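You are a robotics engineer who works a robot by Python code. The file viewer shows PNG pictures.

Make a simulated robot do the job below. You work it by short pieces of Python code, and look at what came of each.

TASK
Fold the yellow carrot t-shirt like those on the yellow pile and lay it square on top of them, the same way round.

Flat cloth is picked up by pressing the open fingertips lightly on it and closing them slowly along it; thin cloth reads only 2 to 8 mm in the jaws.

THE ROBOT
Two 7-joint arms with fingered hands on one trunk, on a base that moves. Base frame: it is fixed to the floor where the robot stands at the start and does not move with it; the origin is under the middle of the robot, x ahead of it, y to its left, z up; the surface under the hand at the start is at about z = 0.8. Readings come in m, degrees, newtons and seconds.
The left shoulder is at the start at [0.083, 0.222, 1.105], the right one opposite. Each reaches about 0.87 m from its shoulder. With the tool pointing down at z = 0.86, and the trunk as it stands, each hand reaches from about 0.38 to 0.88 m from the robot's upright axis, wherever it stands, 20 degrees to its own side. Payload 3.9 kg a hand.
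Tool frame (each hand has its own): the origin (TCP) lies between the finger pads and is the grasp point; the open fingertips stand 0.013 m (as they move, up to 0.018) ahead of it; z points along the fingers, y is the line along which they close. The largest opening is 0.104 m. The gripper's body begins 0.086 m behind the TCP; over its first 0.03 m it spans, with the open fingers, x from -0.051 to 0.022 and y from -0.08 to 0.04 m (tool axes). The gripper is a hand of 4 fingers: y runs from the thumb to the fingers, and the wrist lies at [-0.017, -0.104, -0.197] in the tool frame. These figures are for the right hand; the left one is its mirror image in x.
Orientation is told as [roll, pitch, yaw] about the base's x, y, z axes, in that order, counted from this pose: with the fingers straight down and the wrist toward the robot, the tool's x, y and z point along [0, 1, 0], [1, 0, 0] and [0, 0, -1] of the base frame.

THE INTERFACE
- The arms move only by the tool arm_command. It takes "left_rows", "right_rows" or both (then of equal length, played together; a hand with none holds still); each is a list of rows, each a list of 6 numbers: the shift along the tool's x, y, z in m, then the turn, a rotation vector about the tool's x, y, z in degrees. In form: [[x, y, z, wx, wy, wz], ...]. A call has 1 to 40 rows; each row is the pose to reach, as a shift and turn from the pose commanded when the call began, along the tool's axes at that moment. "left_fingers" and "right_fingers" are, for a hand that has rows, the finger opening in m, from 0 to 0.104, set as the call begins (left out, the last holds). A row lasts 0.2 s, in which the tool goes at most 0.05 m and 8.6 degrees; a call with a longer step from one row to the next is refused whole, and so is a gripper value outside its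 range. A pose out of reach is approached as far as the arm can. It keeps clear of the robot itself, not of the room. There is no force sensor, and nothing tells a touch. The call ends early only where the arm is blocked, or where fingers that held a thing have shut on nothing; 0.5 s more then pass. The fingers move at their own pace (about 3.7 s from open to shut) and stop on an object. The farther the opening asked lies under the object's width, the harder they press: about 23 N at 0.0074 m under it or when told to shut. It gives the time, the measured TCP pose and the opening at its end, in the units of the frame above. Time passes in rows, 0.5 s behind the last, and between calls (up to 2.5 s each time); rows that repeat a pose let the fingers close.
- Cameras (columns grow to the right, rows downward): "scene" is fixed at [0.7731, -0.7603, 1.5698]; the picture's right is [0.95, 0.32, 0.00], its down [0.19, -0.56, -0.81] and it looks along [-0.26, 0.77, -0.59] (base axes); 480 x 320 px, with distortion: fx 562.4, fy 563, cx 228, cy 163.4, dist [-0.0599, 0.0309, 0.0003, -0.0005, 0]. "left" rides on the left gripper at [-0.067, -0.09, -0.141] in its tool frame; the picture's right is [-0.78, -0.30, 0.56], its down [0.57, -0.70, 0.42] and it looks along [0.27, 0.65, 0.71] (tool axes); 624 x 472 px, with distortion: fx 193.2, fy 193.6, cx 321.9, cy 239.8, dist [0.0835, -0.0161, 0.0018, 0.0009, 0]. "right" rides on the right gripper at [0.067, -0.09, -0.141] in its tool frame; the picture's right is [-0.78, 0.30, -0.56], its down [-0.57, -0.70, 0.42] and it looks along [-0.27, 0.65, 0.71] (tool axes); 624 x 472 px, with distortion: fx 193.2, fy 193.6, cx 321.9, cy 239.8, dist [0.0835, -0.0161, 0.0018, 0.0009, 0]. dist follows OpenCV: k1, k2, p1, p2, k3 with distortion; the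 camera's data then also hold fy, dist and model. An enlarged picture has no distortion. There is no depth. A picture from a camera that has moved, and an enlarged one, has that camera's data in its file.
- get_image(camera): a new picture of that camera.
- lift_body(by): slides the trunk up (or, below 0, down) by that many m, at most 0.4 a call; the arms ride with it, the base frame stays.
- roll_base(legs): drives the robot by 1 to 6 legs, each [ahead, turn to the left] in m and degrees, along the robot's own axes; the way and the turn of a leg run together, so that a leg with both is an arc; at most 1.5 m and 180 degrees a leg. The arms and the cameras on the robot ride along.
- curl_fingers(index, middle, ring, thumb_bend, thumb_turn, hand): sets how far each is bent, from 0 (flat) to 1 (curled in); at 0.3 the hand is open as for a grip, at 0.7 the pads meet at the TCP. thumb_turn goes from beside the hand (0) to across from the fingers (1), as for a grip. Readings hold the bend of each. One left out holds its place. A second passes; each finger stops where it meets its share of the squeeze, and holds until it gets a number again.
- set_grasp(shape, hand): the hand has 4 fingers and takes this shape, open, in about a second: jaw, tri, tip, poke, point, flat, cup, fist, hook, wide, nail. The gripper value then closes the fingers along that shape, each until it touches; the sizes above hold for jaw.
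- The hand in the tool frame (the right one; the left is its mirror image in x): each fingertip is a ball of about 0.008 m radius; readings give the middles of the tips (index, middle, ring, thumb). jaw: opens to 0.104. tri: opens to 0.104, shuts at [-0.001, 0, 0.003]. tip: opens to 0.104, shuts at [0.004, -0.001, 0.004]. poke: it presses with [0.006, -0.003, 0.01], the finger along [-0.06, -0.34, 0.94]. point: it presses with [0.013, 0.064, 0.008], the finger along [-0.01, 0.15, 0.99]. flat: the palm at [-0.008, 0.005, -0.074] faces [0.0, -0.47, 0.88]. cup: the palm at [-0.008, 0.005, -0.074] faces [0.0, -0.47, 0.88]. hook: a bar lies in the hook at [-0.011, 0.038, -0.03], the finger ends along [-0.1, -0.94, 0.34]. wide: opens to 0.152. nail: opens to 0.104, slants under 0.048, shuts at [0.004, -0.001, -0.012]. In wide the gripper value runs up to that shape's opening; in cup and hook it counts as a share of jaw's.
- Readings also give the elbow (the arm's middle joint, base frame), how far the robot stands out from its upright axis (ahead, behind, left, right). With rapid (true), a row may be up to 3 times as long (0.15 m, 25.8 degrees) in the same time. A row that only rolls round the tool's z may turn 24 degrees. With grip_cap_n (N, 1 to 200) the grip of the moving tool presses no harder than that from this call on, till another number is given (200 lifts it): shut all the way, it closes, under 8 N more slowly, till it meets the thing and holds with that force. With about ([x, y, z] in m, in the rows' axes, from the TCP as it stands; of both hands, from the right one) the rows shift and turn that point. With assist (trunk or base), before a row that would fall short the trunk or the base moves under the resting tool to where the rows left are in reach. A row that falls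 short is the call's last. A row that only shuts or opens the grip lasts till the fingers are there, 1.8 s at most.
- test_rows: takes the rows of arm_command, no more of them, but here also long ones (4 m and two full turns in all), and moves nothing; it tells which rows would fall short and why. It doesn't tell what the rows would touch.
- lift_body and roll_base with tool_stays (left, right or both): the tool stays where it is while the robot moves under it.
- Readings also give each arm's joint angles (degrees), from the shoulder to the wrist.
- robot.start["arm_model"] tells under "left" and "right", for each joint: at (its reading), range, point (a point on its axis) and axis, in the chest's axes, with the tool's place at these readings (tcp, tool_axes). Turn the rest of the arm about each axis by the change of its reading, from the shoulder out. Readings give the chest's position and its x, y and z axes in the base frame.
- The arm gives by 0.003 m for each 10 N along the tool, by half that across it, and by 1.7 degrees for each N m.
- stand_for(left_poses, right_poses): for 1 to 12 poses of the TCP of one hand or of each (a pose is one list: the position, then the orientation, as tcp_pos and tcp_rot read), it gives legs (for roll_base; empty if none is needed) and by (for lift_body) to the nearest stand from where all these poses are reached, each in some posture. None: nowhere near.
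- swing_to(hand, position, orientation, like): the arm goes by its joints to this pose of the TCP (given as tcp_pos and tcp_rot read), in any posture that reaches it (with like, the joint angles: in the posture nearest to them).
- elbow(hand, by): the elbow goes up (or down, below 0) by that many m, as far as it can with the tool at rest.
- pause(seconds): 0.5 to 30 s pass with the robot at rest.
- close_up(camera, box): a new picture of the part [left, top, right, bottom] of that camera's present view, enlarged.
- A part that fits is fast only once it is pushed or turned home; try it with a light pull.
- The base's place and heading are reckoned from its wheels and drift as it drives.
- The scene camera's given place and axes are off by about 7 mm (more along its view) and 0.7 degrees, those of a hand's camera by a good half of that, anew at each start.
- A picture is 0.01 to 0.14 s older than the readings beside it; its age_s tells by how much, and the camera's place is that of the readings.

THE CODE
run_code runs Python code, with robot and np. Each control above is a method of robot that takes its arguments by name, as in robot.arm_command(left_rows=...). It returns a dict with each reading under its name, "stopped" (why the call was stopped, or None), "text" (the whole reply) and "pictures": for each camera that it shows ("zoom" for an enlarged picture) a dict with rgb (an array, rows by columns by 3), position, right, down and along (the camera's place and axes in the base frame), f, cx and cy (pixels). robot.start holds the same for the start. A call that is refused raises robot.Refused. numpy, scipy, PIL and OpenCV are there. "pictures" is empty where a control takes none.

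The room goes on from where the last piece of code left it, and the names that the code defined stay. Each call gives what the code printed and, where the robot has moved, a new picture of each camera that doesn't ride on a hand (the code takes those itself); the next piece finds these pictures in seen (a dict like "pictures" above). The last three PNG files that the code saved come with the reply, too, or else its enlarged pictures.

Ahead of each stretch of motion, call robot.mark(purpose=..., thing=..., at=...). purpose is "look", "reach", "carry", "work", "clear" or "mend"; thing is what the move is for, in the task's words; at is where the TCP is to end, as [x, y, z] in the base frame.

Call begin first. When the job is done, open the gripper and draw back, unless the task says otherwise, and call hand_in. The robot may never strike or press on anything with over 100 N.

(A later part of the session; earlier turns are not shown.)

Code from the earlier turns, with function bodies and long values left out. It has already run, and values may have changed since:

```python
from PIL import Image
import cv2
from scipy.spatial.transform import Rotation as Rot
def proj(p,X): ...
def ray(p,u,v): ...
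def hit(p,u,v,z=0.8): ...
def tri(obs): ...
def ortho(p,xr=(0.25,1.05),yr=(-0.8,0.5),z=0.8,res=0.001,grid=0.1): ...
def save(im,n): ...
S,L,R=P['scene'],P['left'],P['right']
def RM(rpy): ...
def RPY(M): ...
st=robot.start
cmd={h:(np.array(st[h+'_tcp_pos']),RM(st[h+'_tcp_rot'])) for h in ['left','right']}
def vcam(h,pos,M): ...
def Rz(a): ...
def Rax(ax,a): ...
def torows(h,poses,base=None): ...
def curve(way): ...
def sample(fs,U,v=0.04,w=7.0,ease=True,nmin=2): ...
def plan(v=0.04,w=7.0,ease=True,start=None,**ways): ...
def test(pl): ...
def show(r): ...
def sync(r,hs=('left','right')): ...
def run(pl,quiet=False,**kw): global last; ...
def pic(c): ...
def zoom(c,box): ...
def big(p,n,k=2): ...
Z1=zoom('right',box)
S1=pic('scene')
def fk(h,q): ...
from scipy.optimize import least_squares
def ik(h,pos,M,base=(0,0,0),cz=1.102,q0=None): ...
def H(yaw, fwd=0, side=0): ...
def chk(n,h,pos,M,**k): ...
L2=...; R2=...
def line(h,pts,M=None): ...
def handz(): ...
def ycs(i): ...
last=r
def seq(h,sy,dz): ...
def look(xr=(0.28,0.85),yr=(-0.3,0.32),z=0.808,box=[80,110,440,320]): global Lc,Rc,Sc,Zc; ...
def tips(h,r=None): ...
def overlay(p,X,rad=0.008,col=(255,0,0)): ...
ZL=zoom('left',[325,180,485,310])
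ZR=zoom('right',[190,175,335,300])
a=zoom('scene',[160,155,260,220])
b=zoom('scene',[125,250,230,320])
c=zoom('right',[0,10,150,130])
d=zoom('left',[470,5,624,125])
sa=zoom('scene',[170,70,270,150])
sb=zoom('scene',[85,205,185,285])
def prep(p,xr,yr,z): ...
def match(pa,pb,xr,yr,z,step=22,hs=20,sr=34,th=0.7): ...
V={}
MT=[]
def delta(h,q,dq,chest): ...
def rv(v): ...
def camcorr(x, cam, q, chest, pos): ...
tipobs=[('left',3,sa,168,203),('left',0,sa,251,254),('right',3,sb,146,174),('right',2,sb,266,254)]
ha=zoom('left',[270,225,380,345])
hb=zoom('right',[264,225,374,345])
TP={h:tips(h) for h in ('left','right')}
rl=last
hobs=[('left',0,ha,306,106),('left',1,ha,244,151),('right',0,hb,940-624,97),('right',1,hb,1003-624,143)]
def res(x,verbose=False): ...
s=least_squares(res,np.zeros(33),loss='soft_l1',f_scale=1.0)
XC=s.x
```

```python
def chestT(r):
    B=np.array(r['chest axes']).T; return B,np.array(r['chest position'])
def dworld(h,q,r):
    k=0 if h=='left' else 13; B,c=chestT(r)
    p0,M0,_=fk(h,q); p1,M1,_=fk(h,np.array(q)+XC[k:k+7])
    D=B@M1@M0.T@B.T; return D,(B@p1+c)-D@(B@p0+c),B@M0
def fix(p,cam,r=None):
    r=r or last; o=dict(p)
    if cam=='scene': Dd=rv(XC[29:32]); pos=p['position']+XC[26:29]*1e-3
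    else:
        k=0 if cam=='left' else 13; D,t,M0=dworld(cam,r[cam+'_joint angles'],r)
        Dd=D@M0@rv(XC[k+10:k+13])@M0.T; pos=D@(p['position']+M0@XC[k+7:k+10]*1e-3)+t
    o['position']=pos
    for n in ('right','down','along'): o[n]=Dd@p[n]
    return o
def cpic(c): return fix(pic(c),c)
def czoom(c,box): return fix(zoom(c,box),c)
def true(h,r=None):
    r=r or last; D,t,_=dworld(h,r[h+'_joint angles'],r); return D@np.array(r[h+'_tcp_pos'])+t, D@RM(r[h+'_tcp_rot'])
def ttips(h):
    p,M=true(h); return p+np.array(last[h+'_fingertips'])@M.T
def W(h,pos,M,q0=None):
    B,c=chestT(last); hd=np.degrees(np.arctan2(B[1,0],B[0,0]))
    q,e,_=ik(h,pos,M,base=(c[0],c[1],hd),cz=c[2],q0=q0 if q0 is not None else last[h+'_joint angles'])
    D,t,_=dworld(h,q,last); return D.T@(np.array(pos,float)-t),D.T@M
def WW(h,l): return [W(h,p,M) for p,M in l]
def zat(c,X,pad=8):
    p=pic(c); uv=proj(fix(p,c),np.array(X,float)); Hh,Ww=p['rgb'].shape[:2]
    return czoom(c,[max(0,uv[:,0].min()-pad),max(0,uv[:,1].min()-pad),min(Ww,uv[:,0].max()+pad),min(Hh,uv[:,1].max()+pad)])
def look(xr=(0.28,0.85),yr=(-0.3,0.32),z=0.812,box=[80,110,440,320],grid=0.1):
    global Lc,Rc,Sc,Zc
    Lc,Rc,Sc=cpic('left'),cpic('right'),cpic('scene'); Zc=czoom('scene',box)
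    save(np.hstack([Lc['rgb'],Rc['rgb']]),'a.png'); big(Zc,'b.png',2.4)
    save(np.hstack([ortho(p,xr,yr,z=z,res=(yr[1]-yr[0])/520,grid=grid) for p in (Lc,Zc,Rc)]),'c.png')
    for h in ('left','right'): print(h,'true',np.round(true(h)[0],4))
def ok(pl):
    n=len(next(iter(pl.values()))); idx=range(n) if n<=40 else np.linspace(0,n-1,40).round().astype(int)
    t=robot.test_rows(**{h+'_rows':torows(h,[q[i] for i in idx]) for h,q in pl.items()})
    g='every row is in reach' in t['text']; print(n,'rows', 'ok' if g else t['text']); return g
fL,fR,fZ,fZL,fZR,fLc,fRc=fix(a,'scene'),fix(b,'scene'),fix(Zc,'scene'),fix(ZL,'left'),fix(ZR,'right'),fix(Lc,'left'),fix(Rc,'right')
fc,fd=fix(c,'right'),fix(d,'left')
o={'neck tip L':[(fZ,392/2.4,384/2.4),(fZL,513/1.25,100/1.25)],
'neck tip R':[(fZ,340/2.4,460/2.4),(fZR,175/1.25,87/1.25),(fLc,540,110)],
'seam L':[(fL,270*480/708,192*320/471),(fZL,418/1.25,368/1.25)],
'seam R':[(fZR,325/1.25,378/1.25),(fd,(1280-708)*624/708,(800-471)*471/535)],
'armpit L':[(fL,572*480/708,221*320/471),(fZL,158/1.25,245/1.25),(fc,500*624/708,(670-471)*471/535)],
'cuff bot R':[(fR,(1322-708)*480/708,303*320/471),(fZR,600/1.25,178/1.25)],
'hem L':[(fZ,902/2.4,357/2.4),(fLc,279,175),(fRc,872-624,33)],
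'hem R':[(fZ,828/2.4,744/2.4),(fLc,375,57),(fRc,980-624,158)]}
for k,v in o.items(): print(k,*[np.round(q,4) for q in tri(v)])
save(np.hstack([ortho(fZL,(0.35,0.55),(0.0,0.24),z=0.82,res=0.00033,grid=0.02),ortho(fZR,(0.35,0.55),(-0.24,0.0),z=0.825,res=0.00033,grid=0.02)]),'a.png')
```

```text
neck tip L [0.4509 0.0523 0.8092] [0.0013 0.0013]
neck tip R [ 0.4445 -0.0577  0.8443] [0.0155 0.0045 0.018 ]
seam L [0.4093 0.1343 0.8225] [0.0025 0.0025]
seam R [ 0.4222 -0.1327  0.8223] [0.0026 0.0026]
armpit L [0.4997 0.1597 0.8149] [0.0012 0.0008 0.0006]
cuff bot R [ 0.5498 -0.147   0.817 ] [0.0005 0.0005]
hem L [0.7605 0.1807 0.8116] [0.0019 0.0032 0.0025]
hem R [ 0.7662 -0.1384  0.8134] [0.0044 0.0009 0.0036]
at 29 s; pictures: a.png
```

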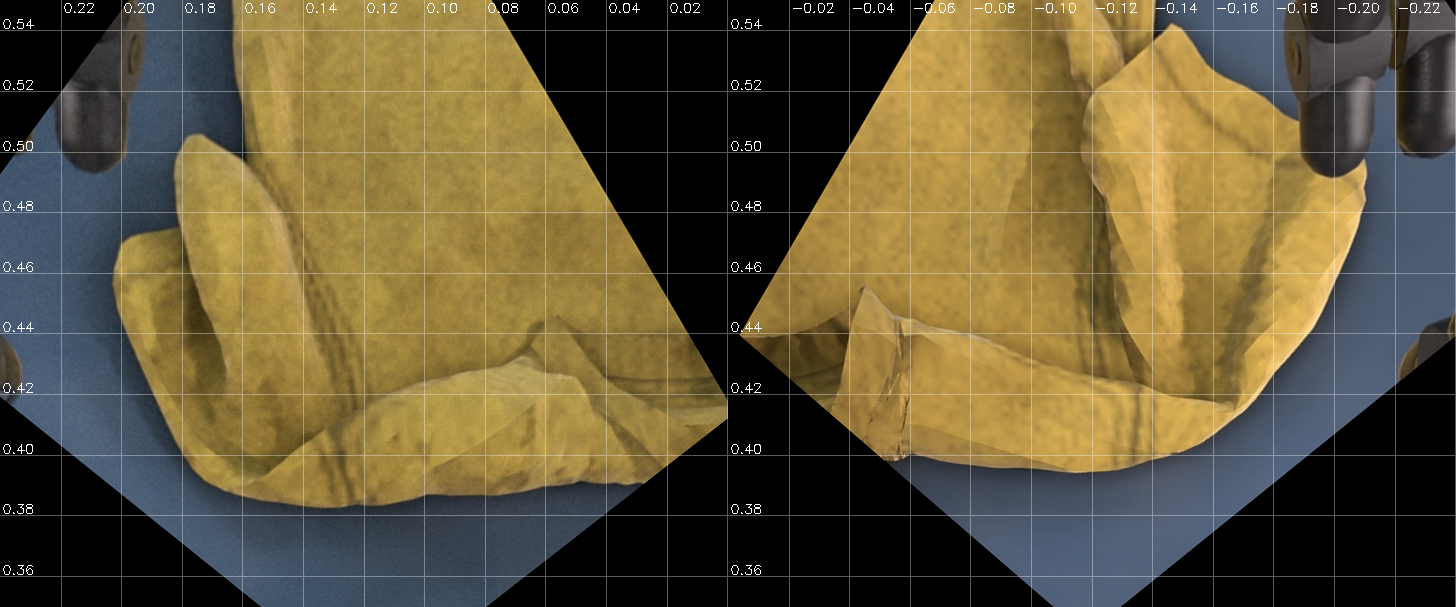

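```python
def bytip(X,M,off): return (np.array(X,float)-M@np.array(off),M)
TH=[0,-0.049,0.002]
def thumbway(h,sy,y0,x0):
    out=[]
    for x,y,z,f in [(x0+0.002,y0+sy*0.02,0.865,4),(x0,y0,0.8215,5)]:
        out.append(W(h,*bytip([x,y,z],H(-sy*20,f),TH)))
    return out
def sweep(h,sy,y0,xs):
    return [W(h,*bytip([x,y0,z],H(-sy*20,f),TH)) for x,z,f in xs]
pl1=plan(left=thumbway('left',1,0.09,0.452),right=thumbway('right',-1,-0.08,0.460),v=0.025)
s1={h:q[-1] for h,q in pl1.items()}
pl2=plan(start=s1,left=sweep('left',1,0.09,[(0.39,0.8215,3),(0.338,0.821,1)]),right=sweep('right',-1,-0.08,[(0.398,0.8215,3),(0.346,0.821,1)]),v=0.016)
ok(pl1); ok({h:pl1[h]+pl2[h] for h in pl1}); print(s1['left'][0],s1['right'][0],pl2['left'][-1][0],pl2['right'][-1][0])
```

```text
10 rows ok
19 rows ok
[0.49709653 0.07272437 0.82798446] [ 0.50584273 -0.05381965  0.82945284] [0.38373553 0.07284372 0.82494883] [ 0.39168527 -0.05470456  0.82458918]
at 29 s; pictures: scene
```

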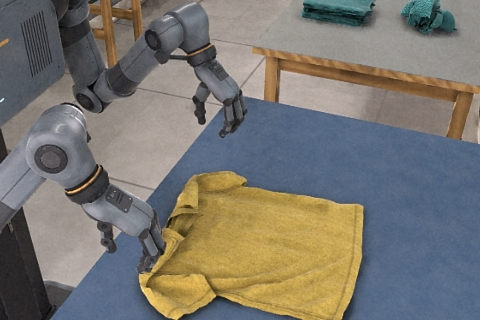

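```python
robot.mark(purpose='mend',thing='turned-over collar of the t-shirt',at=[0.39,-0.055,0.825])
r=run(pl1,left_fingers=0.08,right_fingers=0.08)
print(np.round(ttips('left'),4),np.round(ttips('right'),4),sep='\n')
a=zat('left',[ttips('left')[3]+[dx,dy,0] for dx in(-.06,.04) for dy in(-.05,.04)]); b=zat('right',[ttips('right')[3]+[dx,dy,0] for dx in(-.06,.04) for dy in(-.04,.05)])
save(np.hstack([a['rgb'],b['rgb']]),'a.png'); big(czoom('scene',[130,165,270,300]),'b.png',2.4)
```

```text
left [0.4973 0.0734 0.8284] [1.6, -5.0, -19.7] w 0.0787 err mm [0.2 0.7 0.4] J [-1.0, 11.7, -32.7, 119.0, -3.2, -71.5, 16.2]
right [ 0.5056 -0.0544  0.8301] [-0.9, -4.8, 21.3] w 0.0821 err mm [-0.2 -0.6  0.6] J [3.1, 13.6, -35.0, 117.0, -0.8, -71.7, 19.3]
stopped: None | clock 31.0 | chest [0.0001, -0.0001, 1.1914] | base [0.0, 0.0041, -0.1]
[[0.5399 0.047  0.8281]
 [0.5461 0.0682 0.8276]
 [0.5548 0.0903 0.8318]
 [0.4521 0.0902 0.8208]]
[[ 0.5467 -0.0362  0.8295]
 [ 0.555  -0.0564  0.8296]
 [ 0.5619 -0.0784  0.833 ]
 [ 0.4608 -0.08    0.822 ]]
at 31 s; pictures: scene, a.png, b.png
```

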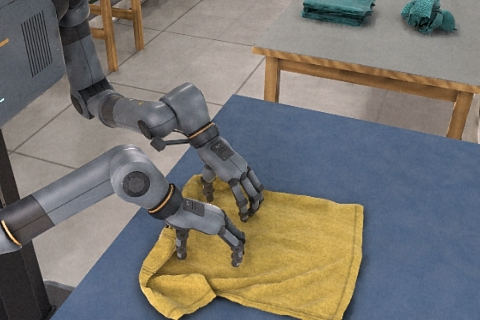

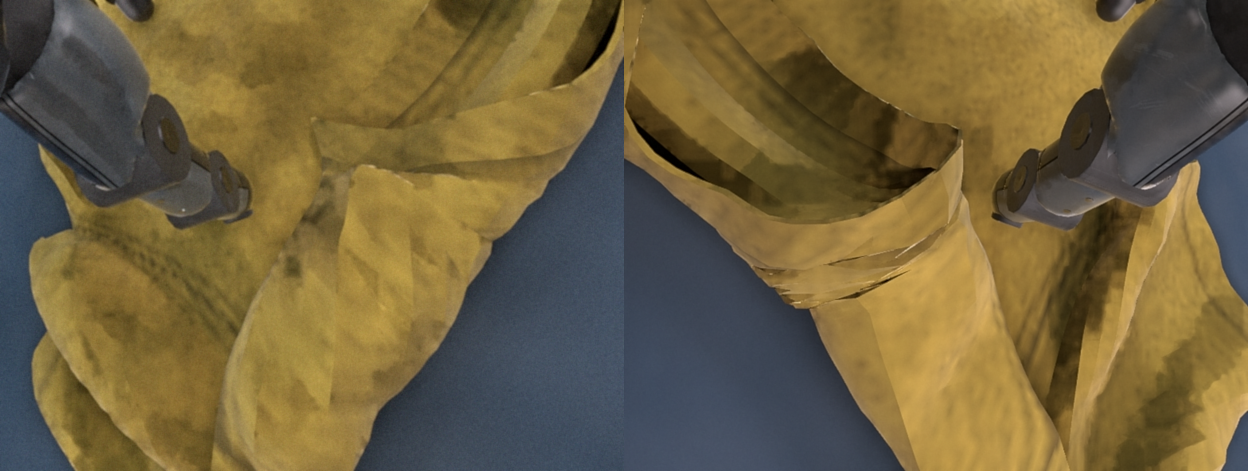

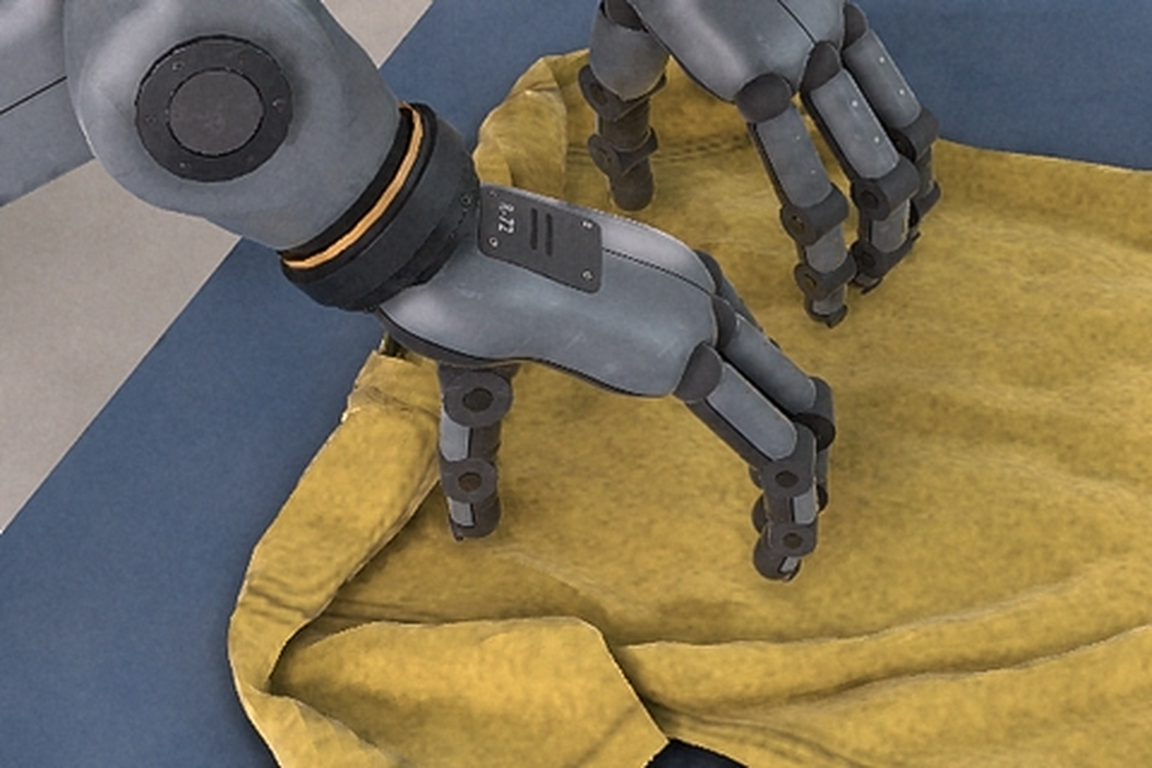

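```python
pl2=plan(left=sweep('left',1,0.09,[(0.375,0.8205,4)]),right=sweep('right',-1,-0.08,[(0.383,0.8205,4)]),v=0.014)
if ok(pl2):
    r=run(pl2)
    a=zat('left',[ttips('left')[3]+[dx,dy,0] for dx in(-.06,.04) for dy in(-.06,.05)]); b=zat('right',[ttips('right')[3]+[dx,dy,0] for dx in(-.06,.04) for dy in(-.05,.06)])
    save(np.hstack([a['rgb'],b['rgb']]),'a.png'); big(czoom('scene',[100,155,270,310]),'b.png',2.4)
```

```text
8 rows ok
left [0.4205 0.0727 0.8268] [1.3, -4.1, -19.7] w 0.0787 err mm [ 0.1 -0.1  0.1] J [-13.5, 14.5, -38.9, 130.0, -10.4, -71.8, 17.9]
right [ 0.428  -0.0556  0.827 ] [-0.7, -3.9, 21.3] w 0.0821 err mm [-0.4 -0.8  0.6] J [-9.0, 16.4, -40.9, 128.2, -8.1, -72.6, 21.0]
stopped: None | clock 32.9 | chest [-0.0001, -0.0002, 1.1914] | base [0.0, 0.0041, -0.1]
at 33 s; pictures: scene, a.png, b.png
```

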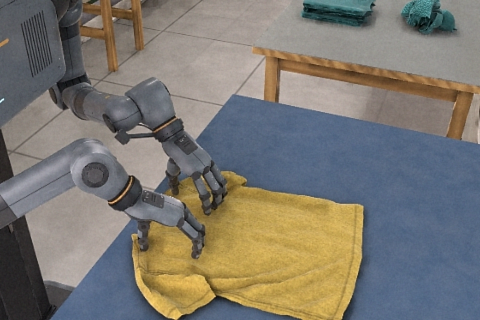

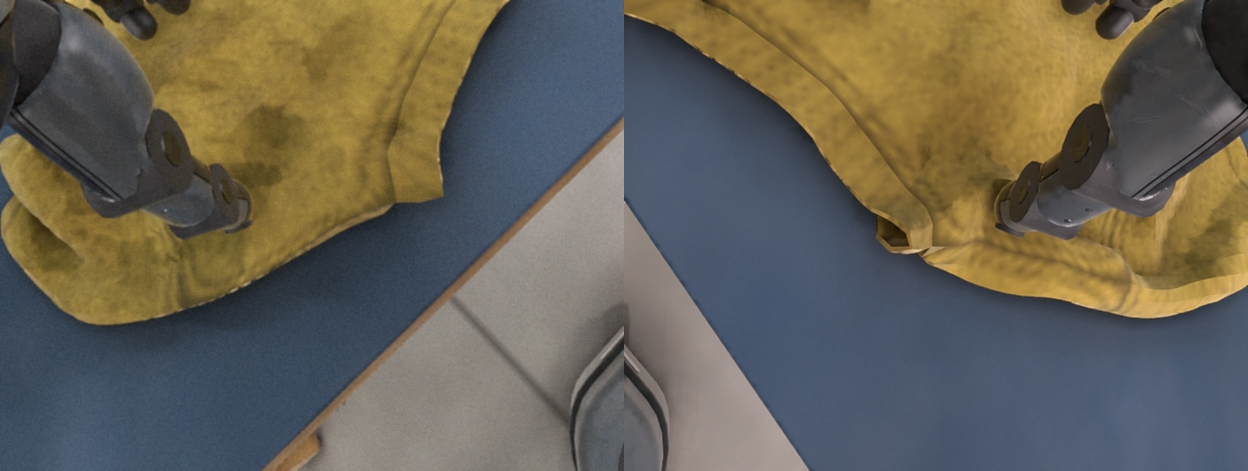

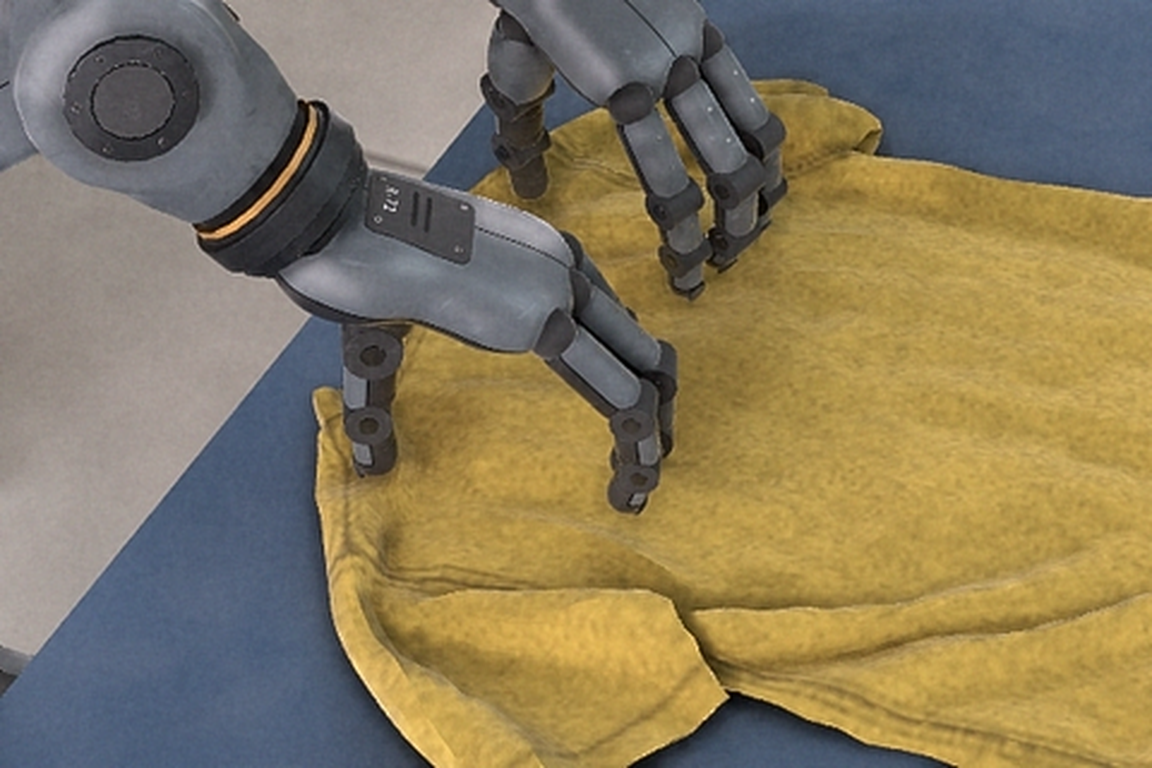

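```python
wl=sweep('left',1,0.092,[(0.365,0.822,4)])+WW('left',[([0.415,0.10,0.868],H(-32,2)),([0.455,0.195,0.885],H(-75,0))])
wr=sweep('right',-1,-0.083,[(0.352,0.820,4)])+WW('right',[([0.41,-0.095,0.868],H(32,2)),([0.49,-0.195,0.885],H(75,0))])
p1=plan(left=wl[:1],right=wr[:1],v=0.014,ease=False)
p2=plan(start={h:q[-1] for h,q in p1.items()},left=wl[1:],right=wr[1:],v=0.03)
pl={h:p1[h]+p2[h] for h in p1}
if ok(pl):
    r=run(p1,quiet=True)
    robot.mark(purpose='mend',thing='bunched sleeves of the t-shirt',at=[0.49,-0.195,0.82])
    r=run(p2,left_fingers=0.04,right_fingers=0.04); look()
```

```text
13 rows ok
left [0.4543 0.195  0.8846] [0.2, 0.1, -74.5] w 0.0398 err mm [-0.1  0.6  0.7] J [4.7, 35.3, -5.5, 125.4, 67.3, -91.4, -39.0]
right [ 0.491  -0.1871  0.8894] [0.3, -1.0, 76.5] w 0.0396 err mm [ 0.7 -0.5  0.9] J [12.6, 38.1, -9.0, 117.5, 71.9, -88.8, -40.1]
stopped: None | clock 36.4 | chest [0.0003, -0.0001, 1.1914] | base [0.0, 0.0041, -0.1]
left true [0.4549 0.1957 0.8858]
right true [ 0.4915 -0.1947  0.8867]
at 36 s; pictures: scene, a.png, b.png, c.png
```

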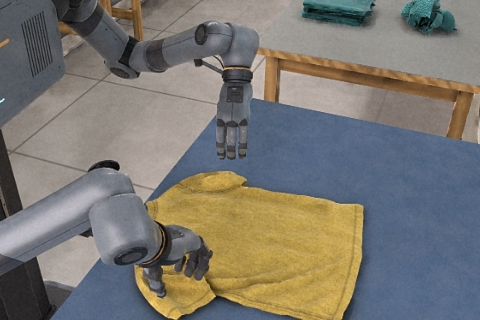

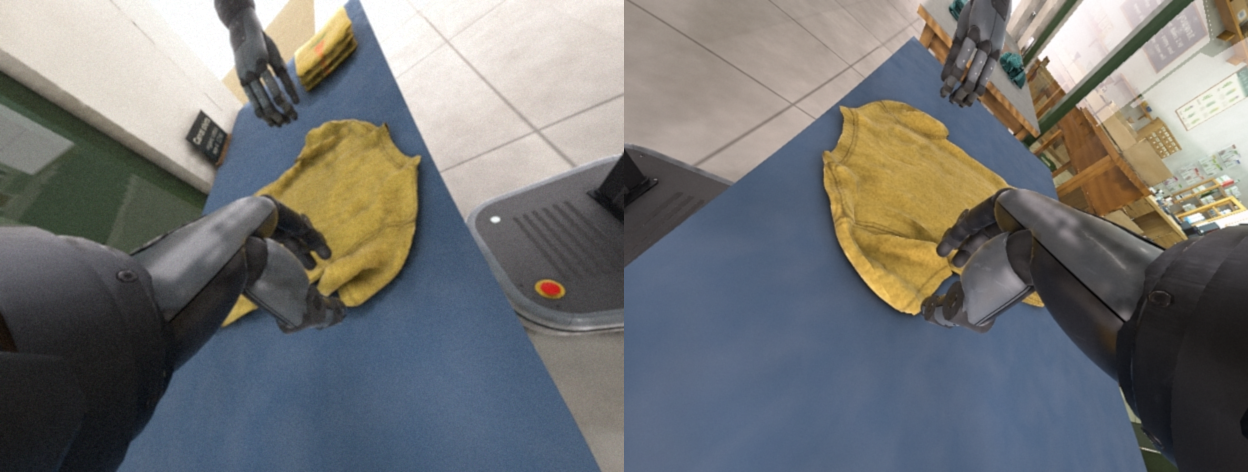

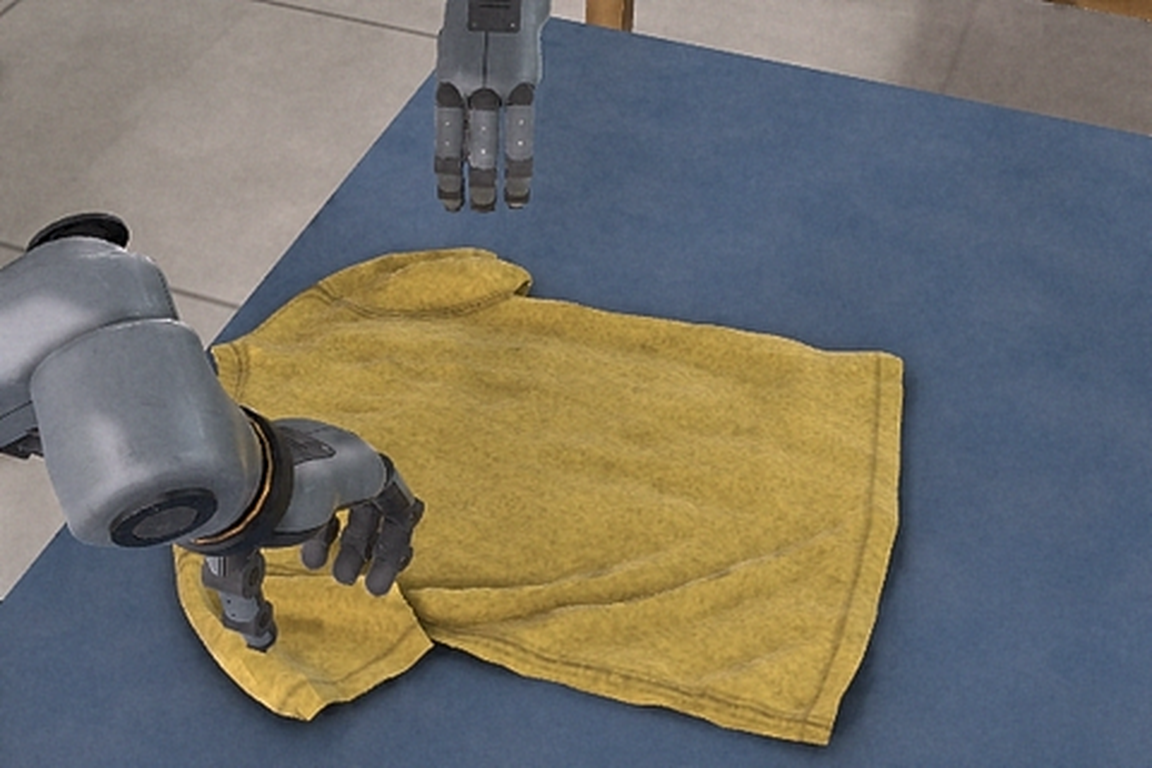

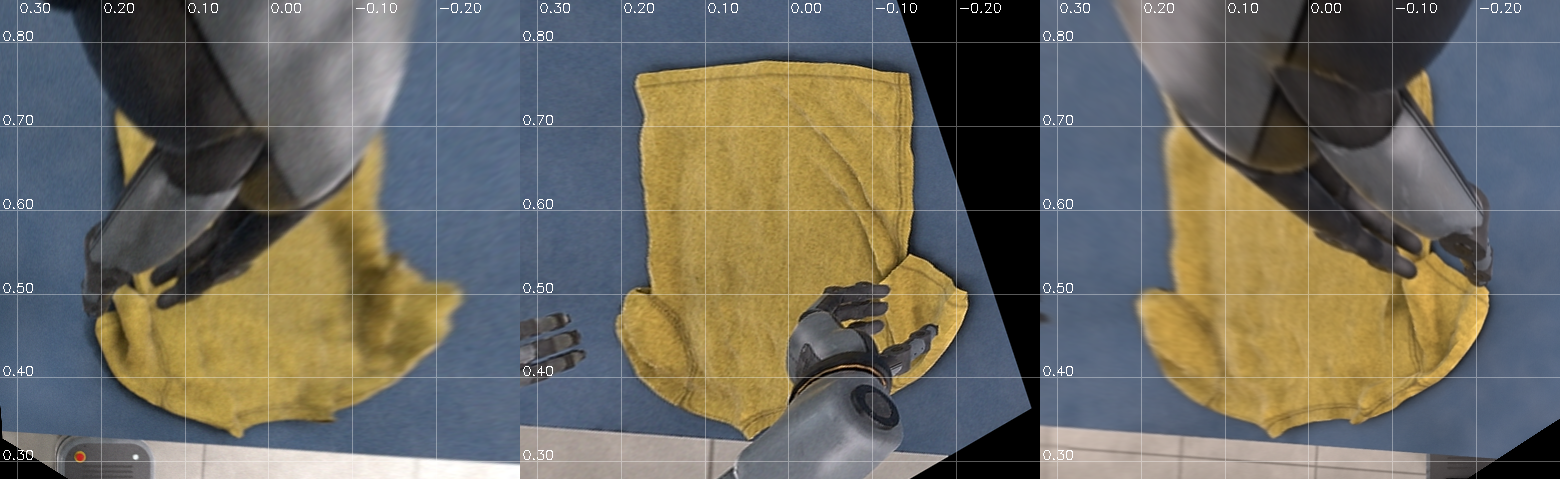

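```python
ZL=czoom('left',[290,215,420,320]); ZR=czoom('right',[200,205,340,325])
save(np.array(Image.fromarray(np.hstack([ZL['rgb'],ZR['rgb']])).resize((1560,589),Image.LANCZOS)),'a.png')
save(np.hstack([ortho(ZL,(0.35,0.56),(0.08,0.28),z=0.818,res=0.00033,grid=0.02),ortho(ZR,(0.35,0.56),(-0.26,-0.06),z=0.818,res=0.00033,grid=0.02)]),'b.png')
```

```text
at 36 s; pictures: a.png, b.png
```

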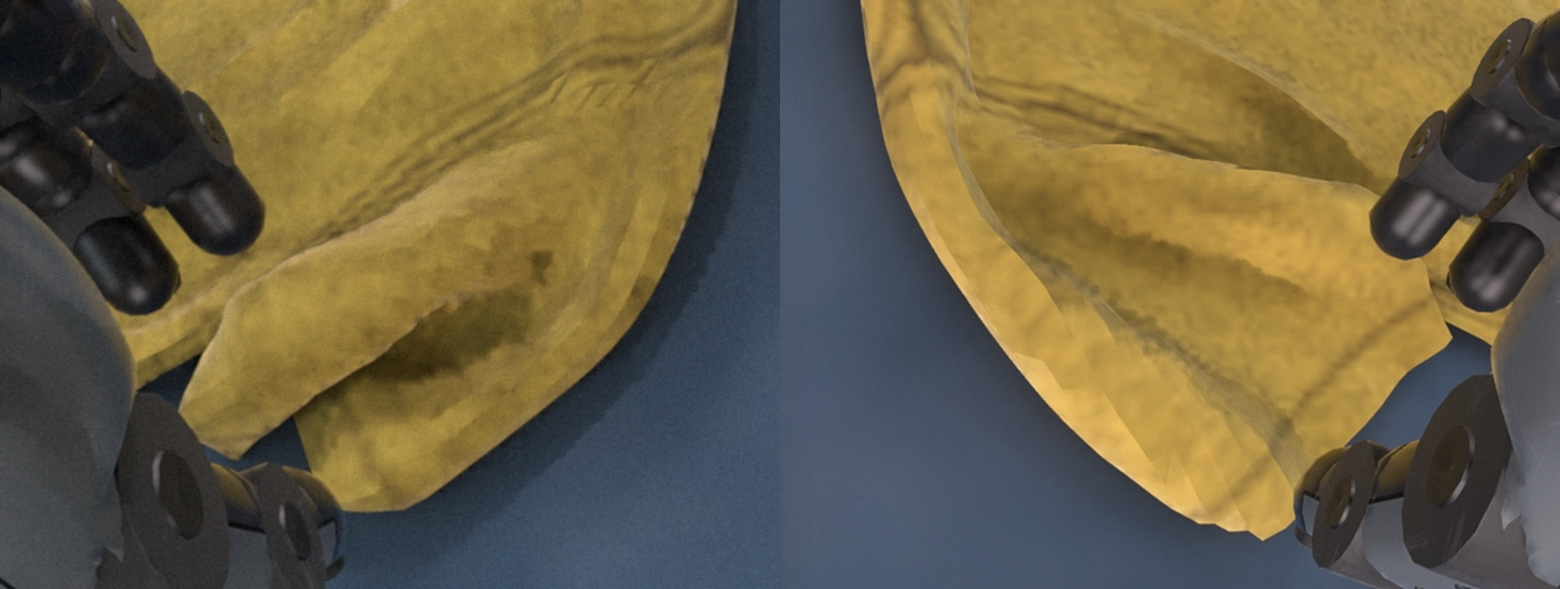

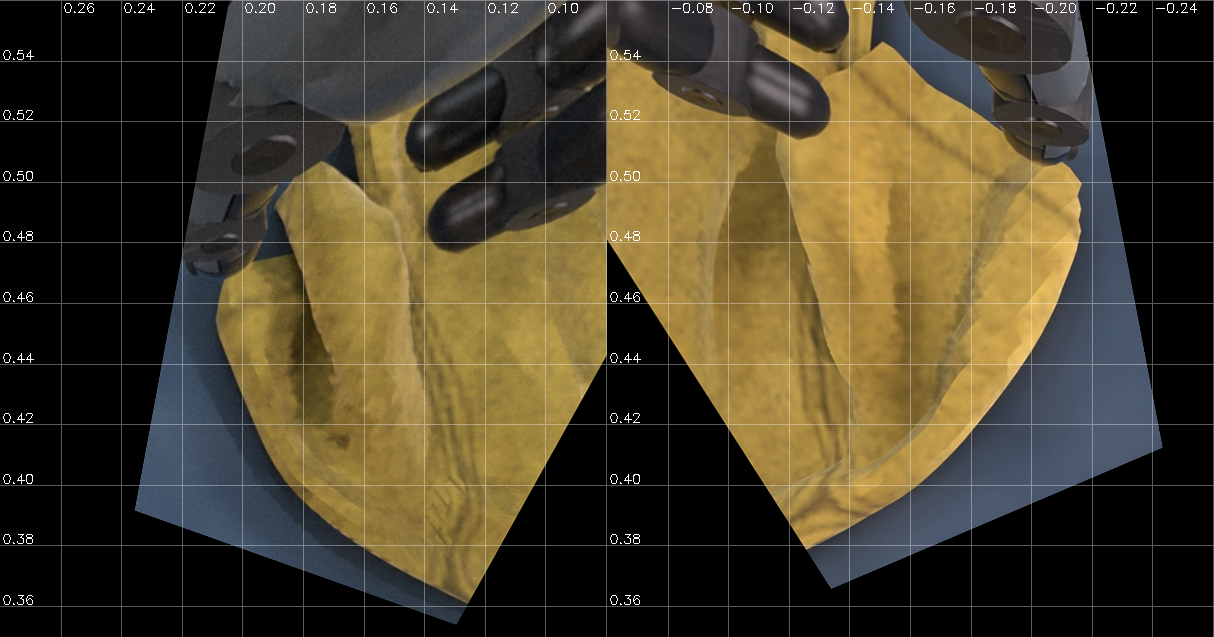

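```python
pl=plan(left=WW('left',[([0.449,0.212,0.845],H(-75)),([0.449,0.212,0.8175],H(-75))]),right=WW('right',[([0.482,-0.203,0.845],H(62)),([0.482,-0.203,0.8175],H(62))]),v=0.016)
if ok(pl):
    r=run(pl,left_fingers=0.027,right_fingers=0.032)
    def near(k=0.05):
        o=[]
        for h in ('left','right'):
            p=true(h)[0]; o.append(zat(h,[p+[dx,dy,-0.005] for dx in(-k,k) for dy in(-k,k)])['rgb'])
        return np.hstack(o)
    save(near(),'a.png')
```

```text
7 rows ok
left [0.4481 0.212  0.817 ] [0.2, 0.0, -74.6] w 0.0288 err mm [-0.1  0.8  0.6] J [-0.8, 33.9, -7.4, 119.5, 64.1, -85.1, -48.1]
right [ 0.4829 -0.1948  0.8212] [0.8, -0.7, 63.0] w 0.0324 err mm [ 0.4 -0.2  1.2] J [3.1, 34.4, -11.5, 117.1, 59.1, -78.2, -35.2]
stopped: None | clock 38.1 | chest [-0.0, -0.0001, 1.1922] | base [0.0, 0.0041, -0.1]
at 38 s; pictures: scene, a.png
```

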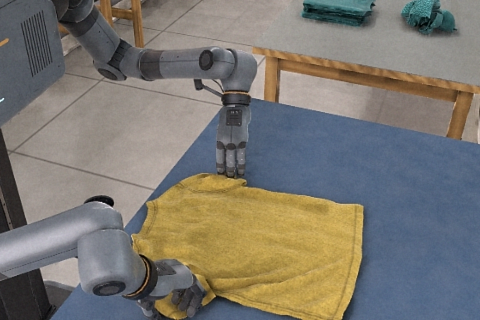

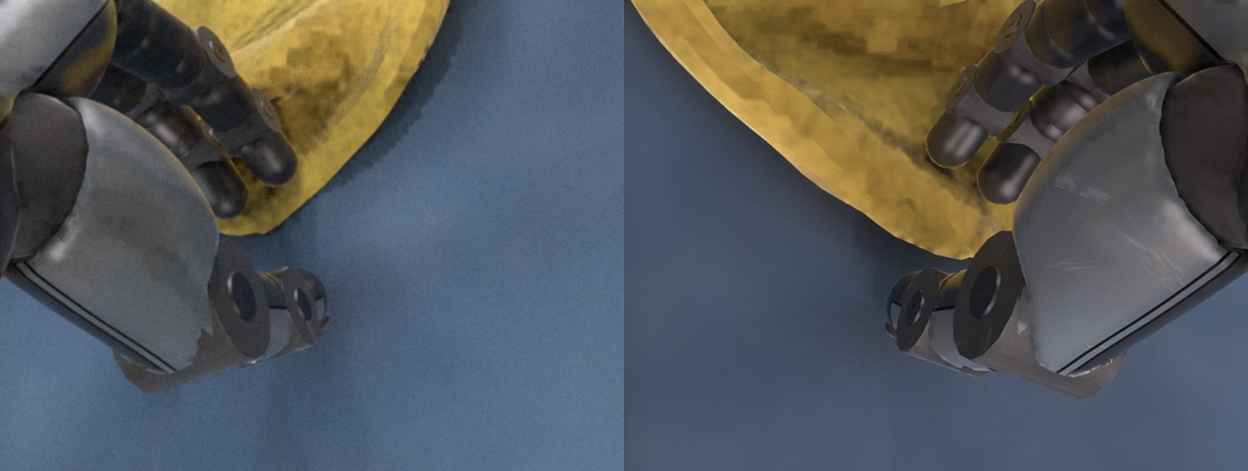

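```python
def hold(n,**d):
    return {h:[(cmd[h][0]+np.array(v,float),cmd[h][1])]*n for h,v in d.items()}
r=run(hold(6,left=[0,0,-0.002],right=[0,0,-0.002]),left_fingers=0.0,right_fingers=0.0)
print(r['left_fingertips'],r['right_fingertips'])
save(near(),'a.png')
```

```text
left [0.4477 0.2115 0.8165] [0.3, 0.0, -74.6] w 0.0 err mm [-0.5  0.3  2.1] J [-0.9, 33.9, -7.4, 119.4, 64.0, -85.0, -48.3]
right [ 0.4829 -0.1948  0.8202] [0.7, -0.8, 63.1] w 0.0 err mm [ 0.4 -0.2  2.2] J [3.0, 34.4, -11.6, 116.9, 59.0, -78.0, -35.4]
stopped: None | clock 39.8 | chest [-0.0001, -0.0002, 1.1925] | base [0.0, 0.0041, -0.1]
[[-0.0062, 0.0027, 0.0031], [0.011, 0.0019, 0.0039], [0.0302, 0.002, 0.0005], [0.0001, -0.0063, 0.0042]] [[0.0069, 0.008, 0.0053], [-0.011, 0.0048, 0.0049], [-0.0294, 0.0051, 0.0004], [0.0, -0.0105, 0.004]]
at 40 s; pictures: scene, a.png
```

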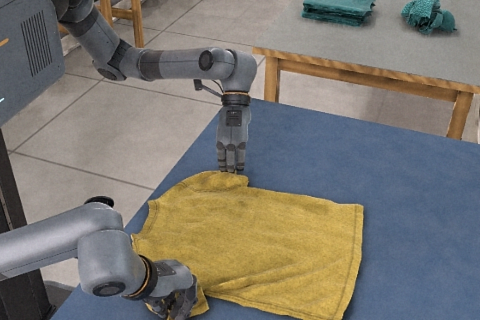

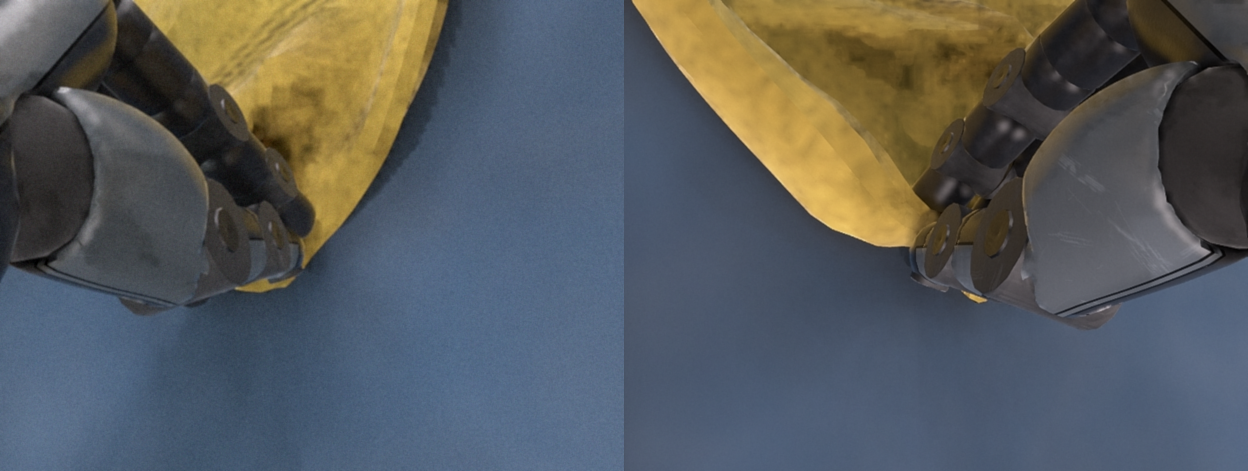

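```python
pl=plan(left=[(cmd['left'][0]+[-0.014,0.040,0.0005],cmd['left'][1])],right=[(cmd['right'][0]+[-0.03,-0.042,0.012],Rz(-10)@cmd['right'][1])],v=0.012)
if ok(pl):
    r=run(pl); look(); save(near(0.075),'a.png')
```

```text
7 rows ok
left [0.4336 0.2523 0.8155] [0.2, 0.1, -74.6] w 0.0 err mm [-0.6  1.1  0.6] J [-4.8, 36.5, -1.9, 119.8, 68.4, -86.1, -52.6]
right [ 0.453  -0.2366  0.8314] [0.5, -0.8, 53.2] w 0.0 err mm [0.5 0.  1.4] J [-7.0, 35.7, -4.4, 125.1, 56.6, -76.7, -29.7]
stopped: None | clock 42.2 | chest [0.0002, 0.0002, 1.1924] | base [0.0, 0.0041, -0.1]
left true [0.4345 0.2529 0.8169]
right true [ 0.4519 -0.2452  0.8296]
at 43 s; pictures: scene, b.png, c.png, a.png
```

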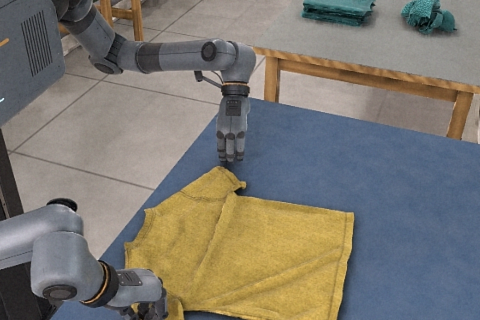

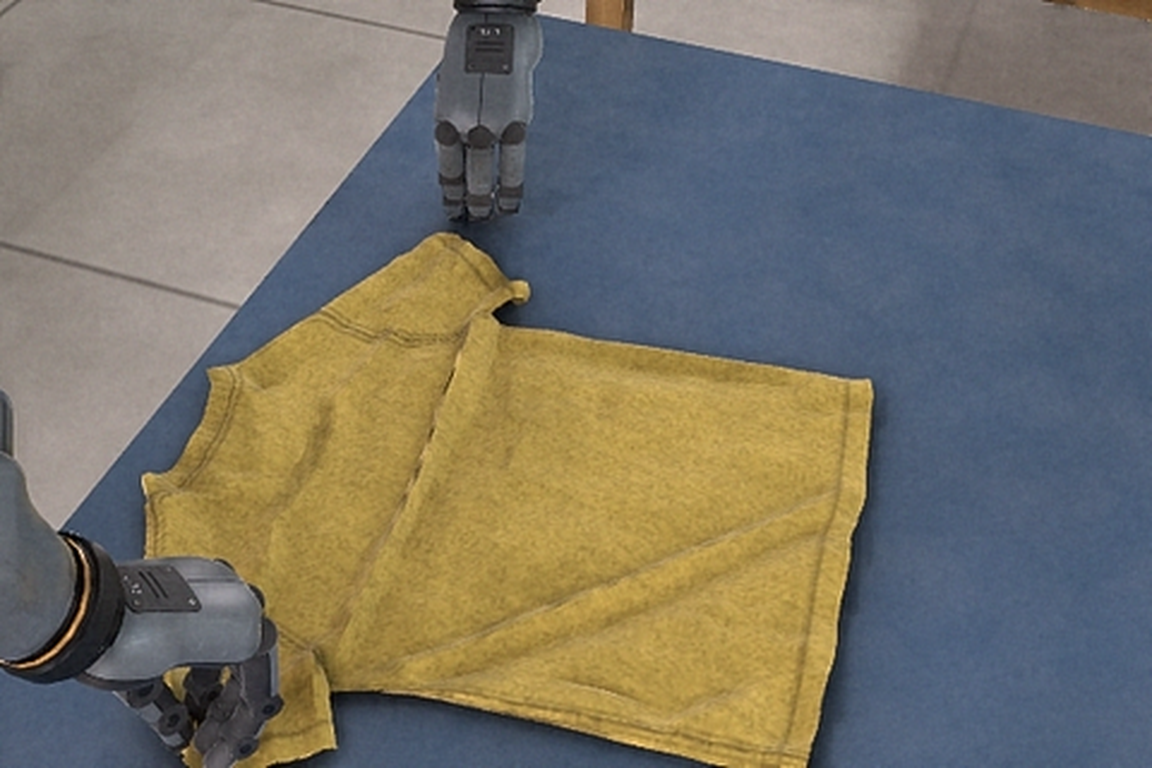

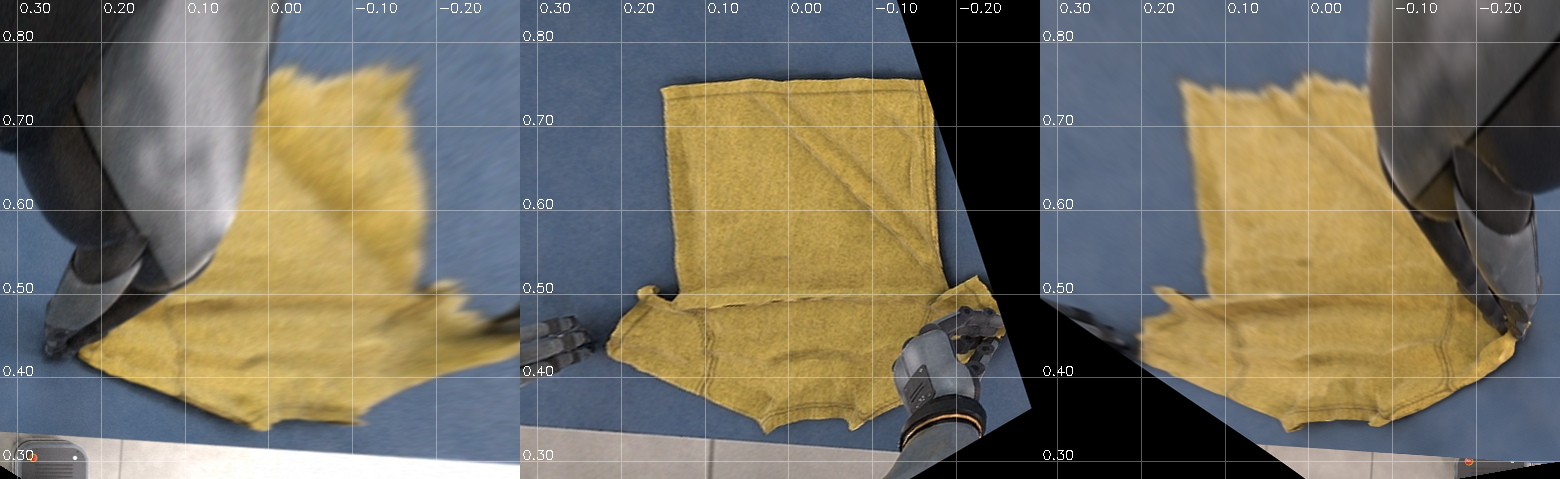

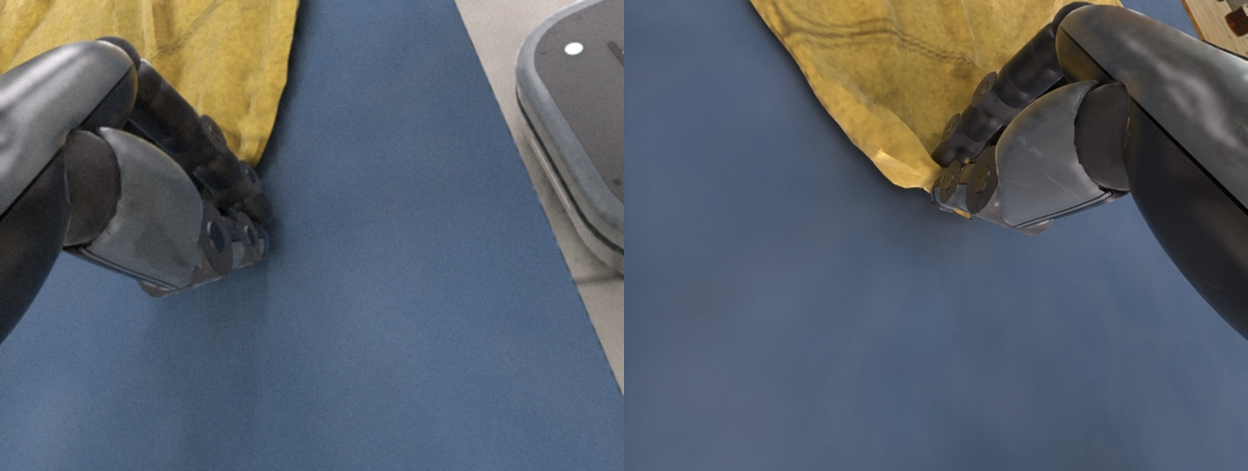

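```python
robot.mark(purpose='clear',thing='sleeves of the t-shirt',at=[0.645,-0.14,0.875])
pr,Mr=cmd['right']; pl_,Ml=cmd['left']
p1={'right':[(pr+[-0.001*i,-0.002*i,-0.001*min(i,3)],Mr) for i in range(1,5)],'left':[(pl_+[0,0,z],Ml) for z in (0.004,0.012,0.022,0.034)]}
p2=plan(start={h:q[-1] for h,q in p1.items()},left=WW('left',[([0.50,0.21,0.89],H(-77,3)),([0.642,0.122,0.875],H(-80,8))]),right=WW('right',[([0.465,-0.25,0.875],H(56,0)),([0.652,-0.142,0.875],H(80,8))]),v=0.04)
pl={h:p1[h]+p2[h] for h in p1}
if ok(pl):
    r=run(pl,left_fingers=0.03,right_fingers=0.03)
    robot.mark(purpose='reach',thing='hem corners of the t-shirt',at=[0.724,0.122,0.82])
    r=robot.roll_base(legs=[[0.08,0]]); last=r; sync(r); show(r); print(r['chest axes'])
    look(box=[100,130,400,320])
```

```text
14 rows ok
left [0.6412 0.1216 0.8727] [7.8, -1.5, -79.7] w 0.0283 err mm [-0.1  0.7 -0.1] J [36.8, 25.9, -19.7, 84.4, 63.3, -79.4, -52.9]
right [ 0.6522 -0.1323  0.8803] [-7.6, -2.0, 80.9] w 0.0317 err mm [0.4 1.2 0.6] J [39.8, 28.5, -20.9, 80.8, 68.4, -78.8, -55.3]
stopped: None | clock 46.3 | chest [0.0004, 0.0001, 1.1924] | base [0.0, 0.0041, -0.1]
left [0.7211 0.1213 0.8735] [7.9, -1.5, -79.7] w 0.0283 err mm [0. 0. 0.] J [36.8, 25.9, -19.6, 84.3, 63.3, -79.3, -52.9]
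right [ 0.7311 -0.133   0.8812] [-7.6, -2.0, 81.3] w 0.0317 err mm [0. 0. 0.] J [39.9, 28.6, -20.9, 80.7, 68.6, -79.1, -55.7]
stopped: None | clock 48.0 | chest [0.0795, 0.0, 1.1923] | base [0.0797, -0.0018, 0.1]
[[1.0, -0.0005, 0.0008], [0.0005, 1.0, 0.0], [-0.0008, 0.0, 1.0]]
left true [0.7219 0.1224 0.8758]
right true [ 0.7316 -0.1411  0.8769]
at 48 s; pictures: scene, a.png, b.png, c.png
```

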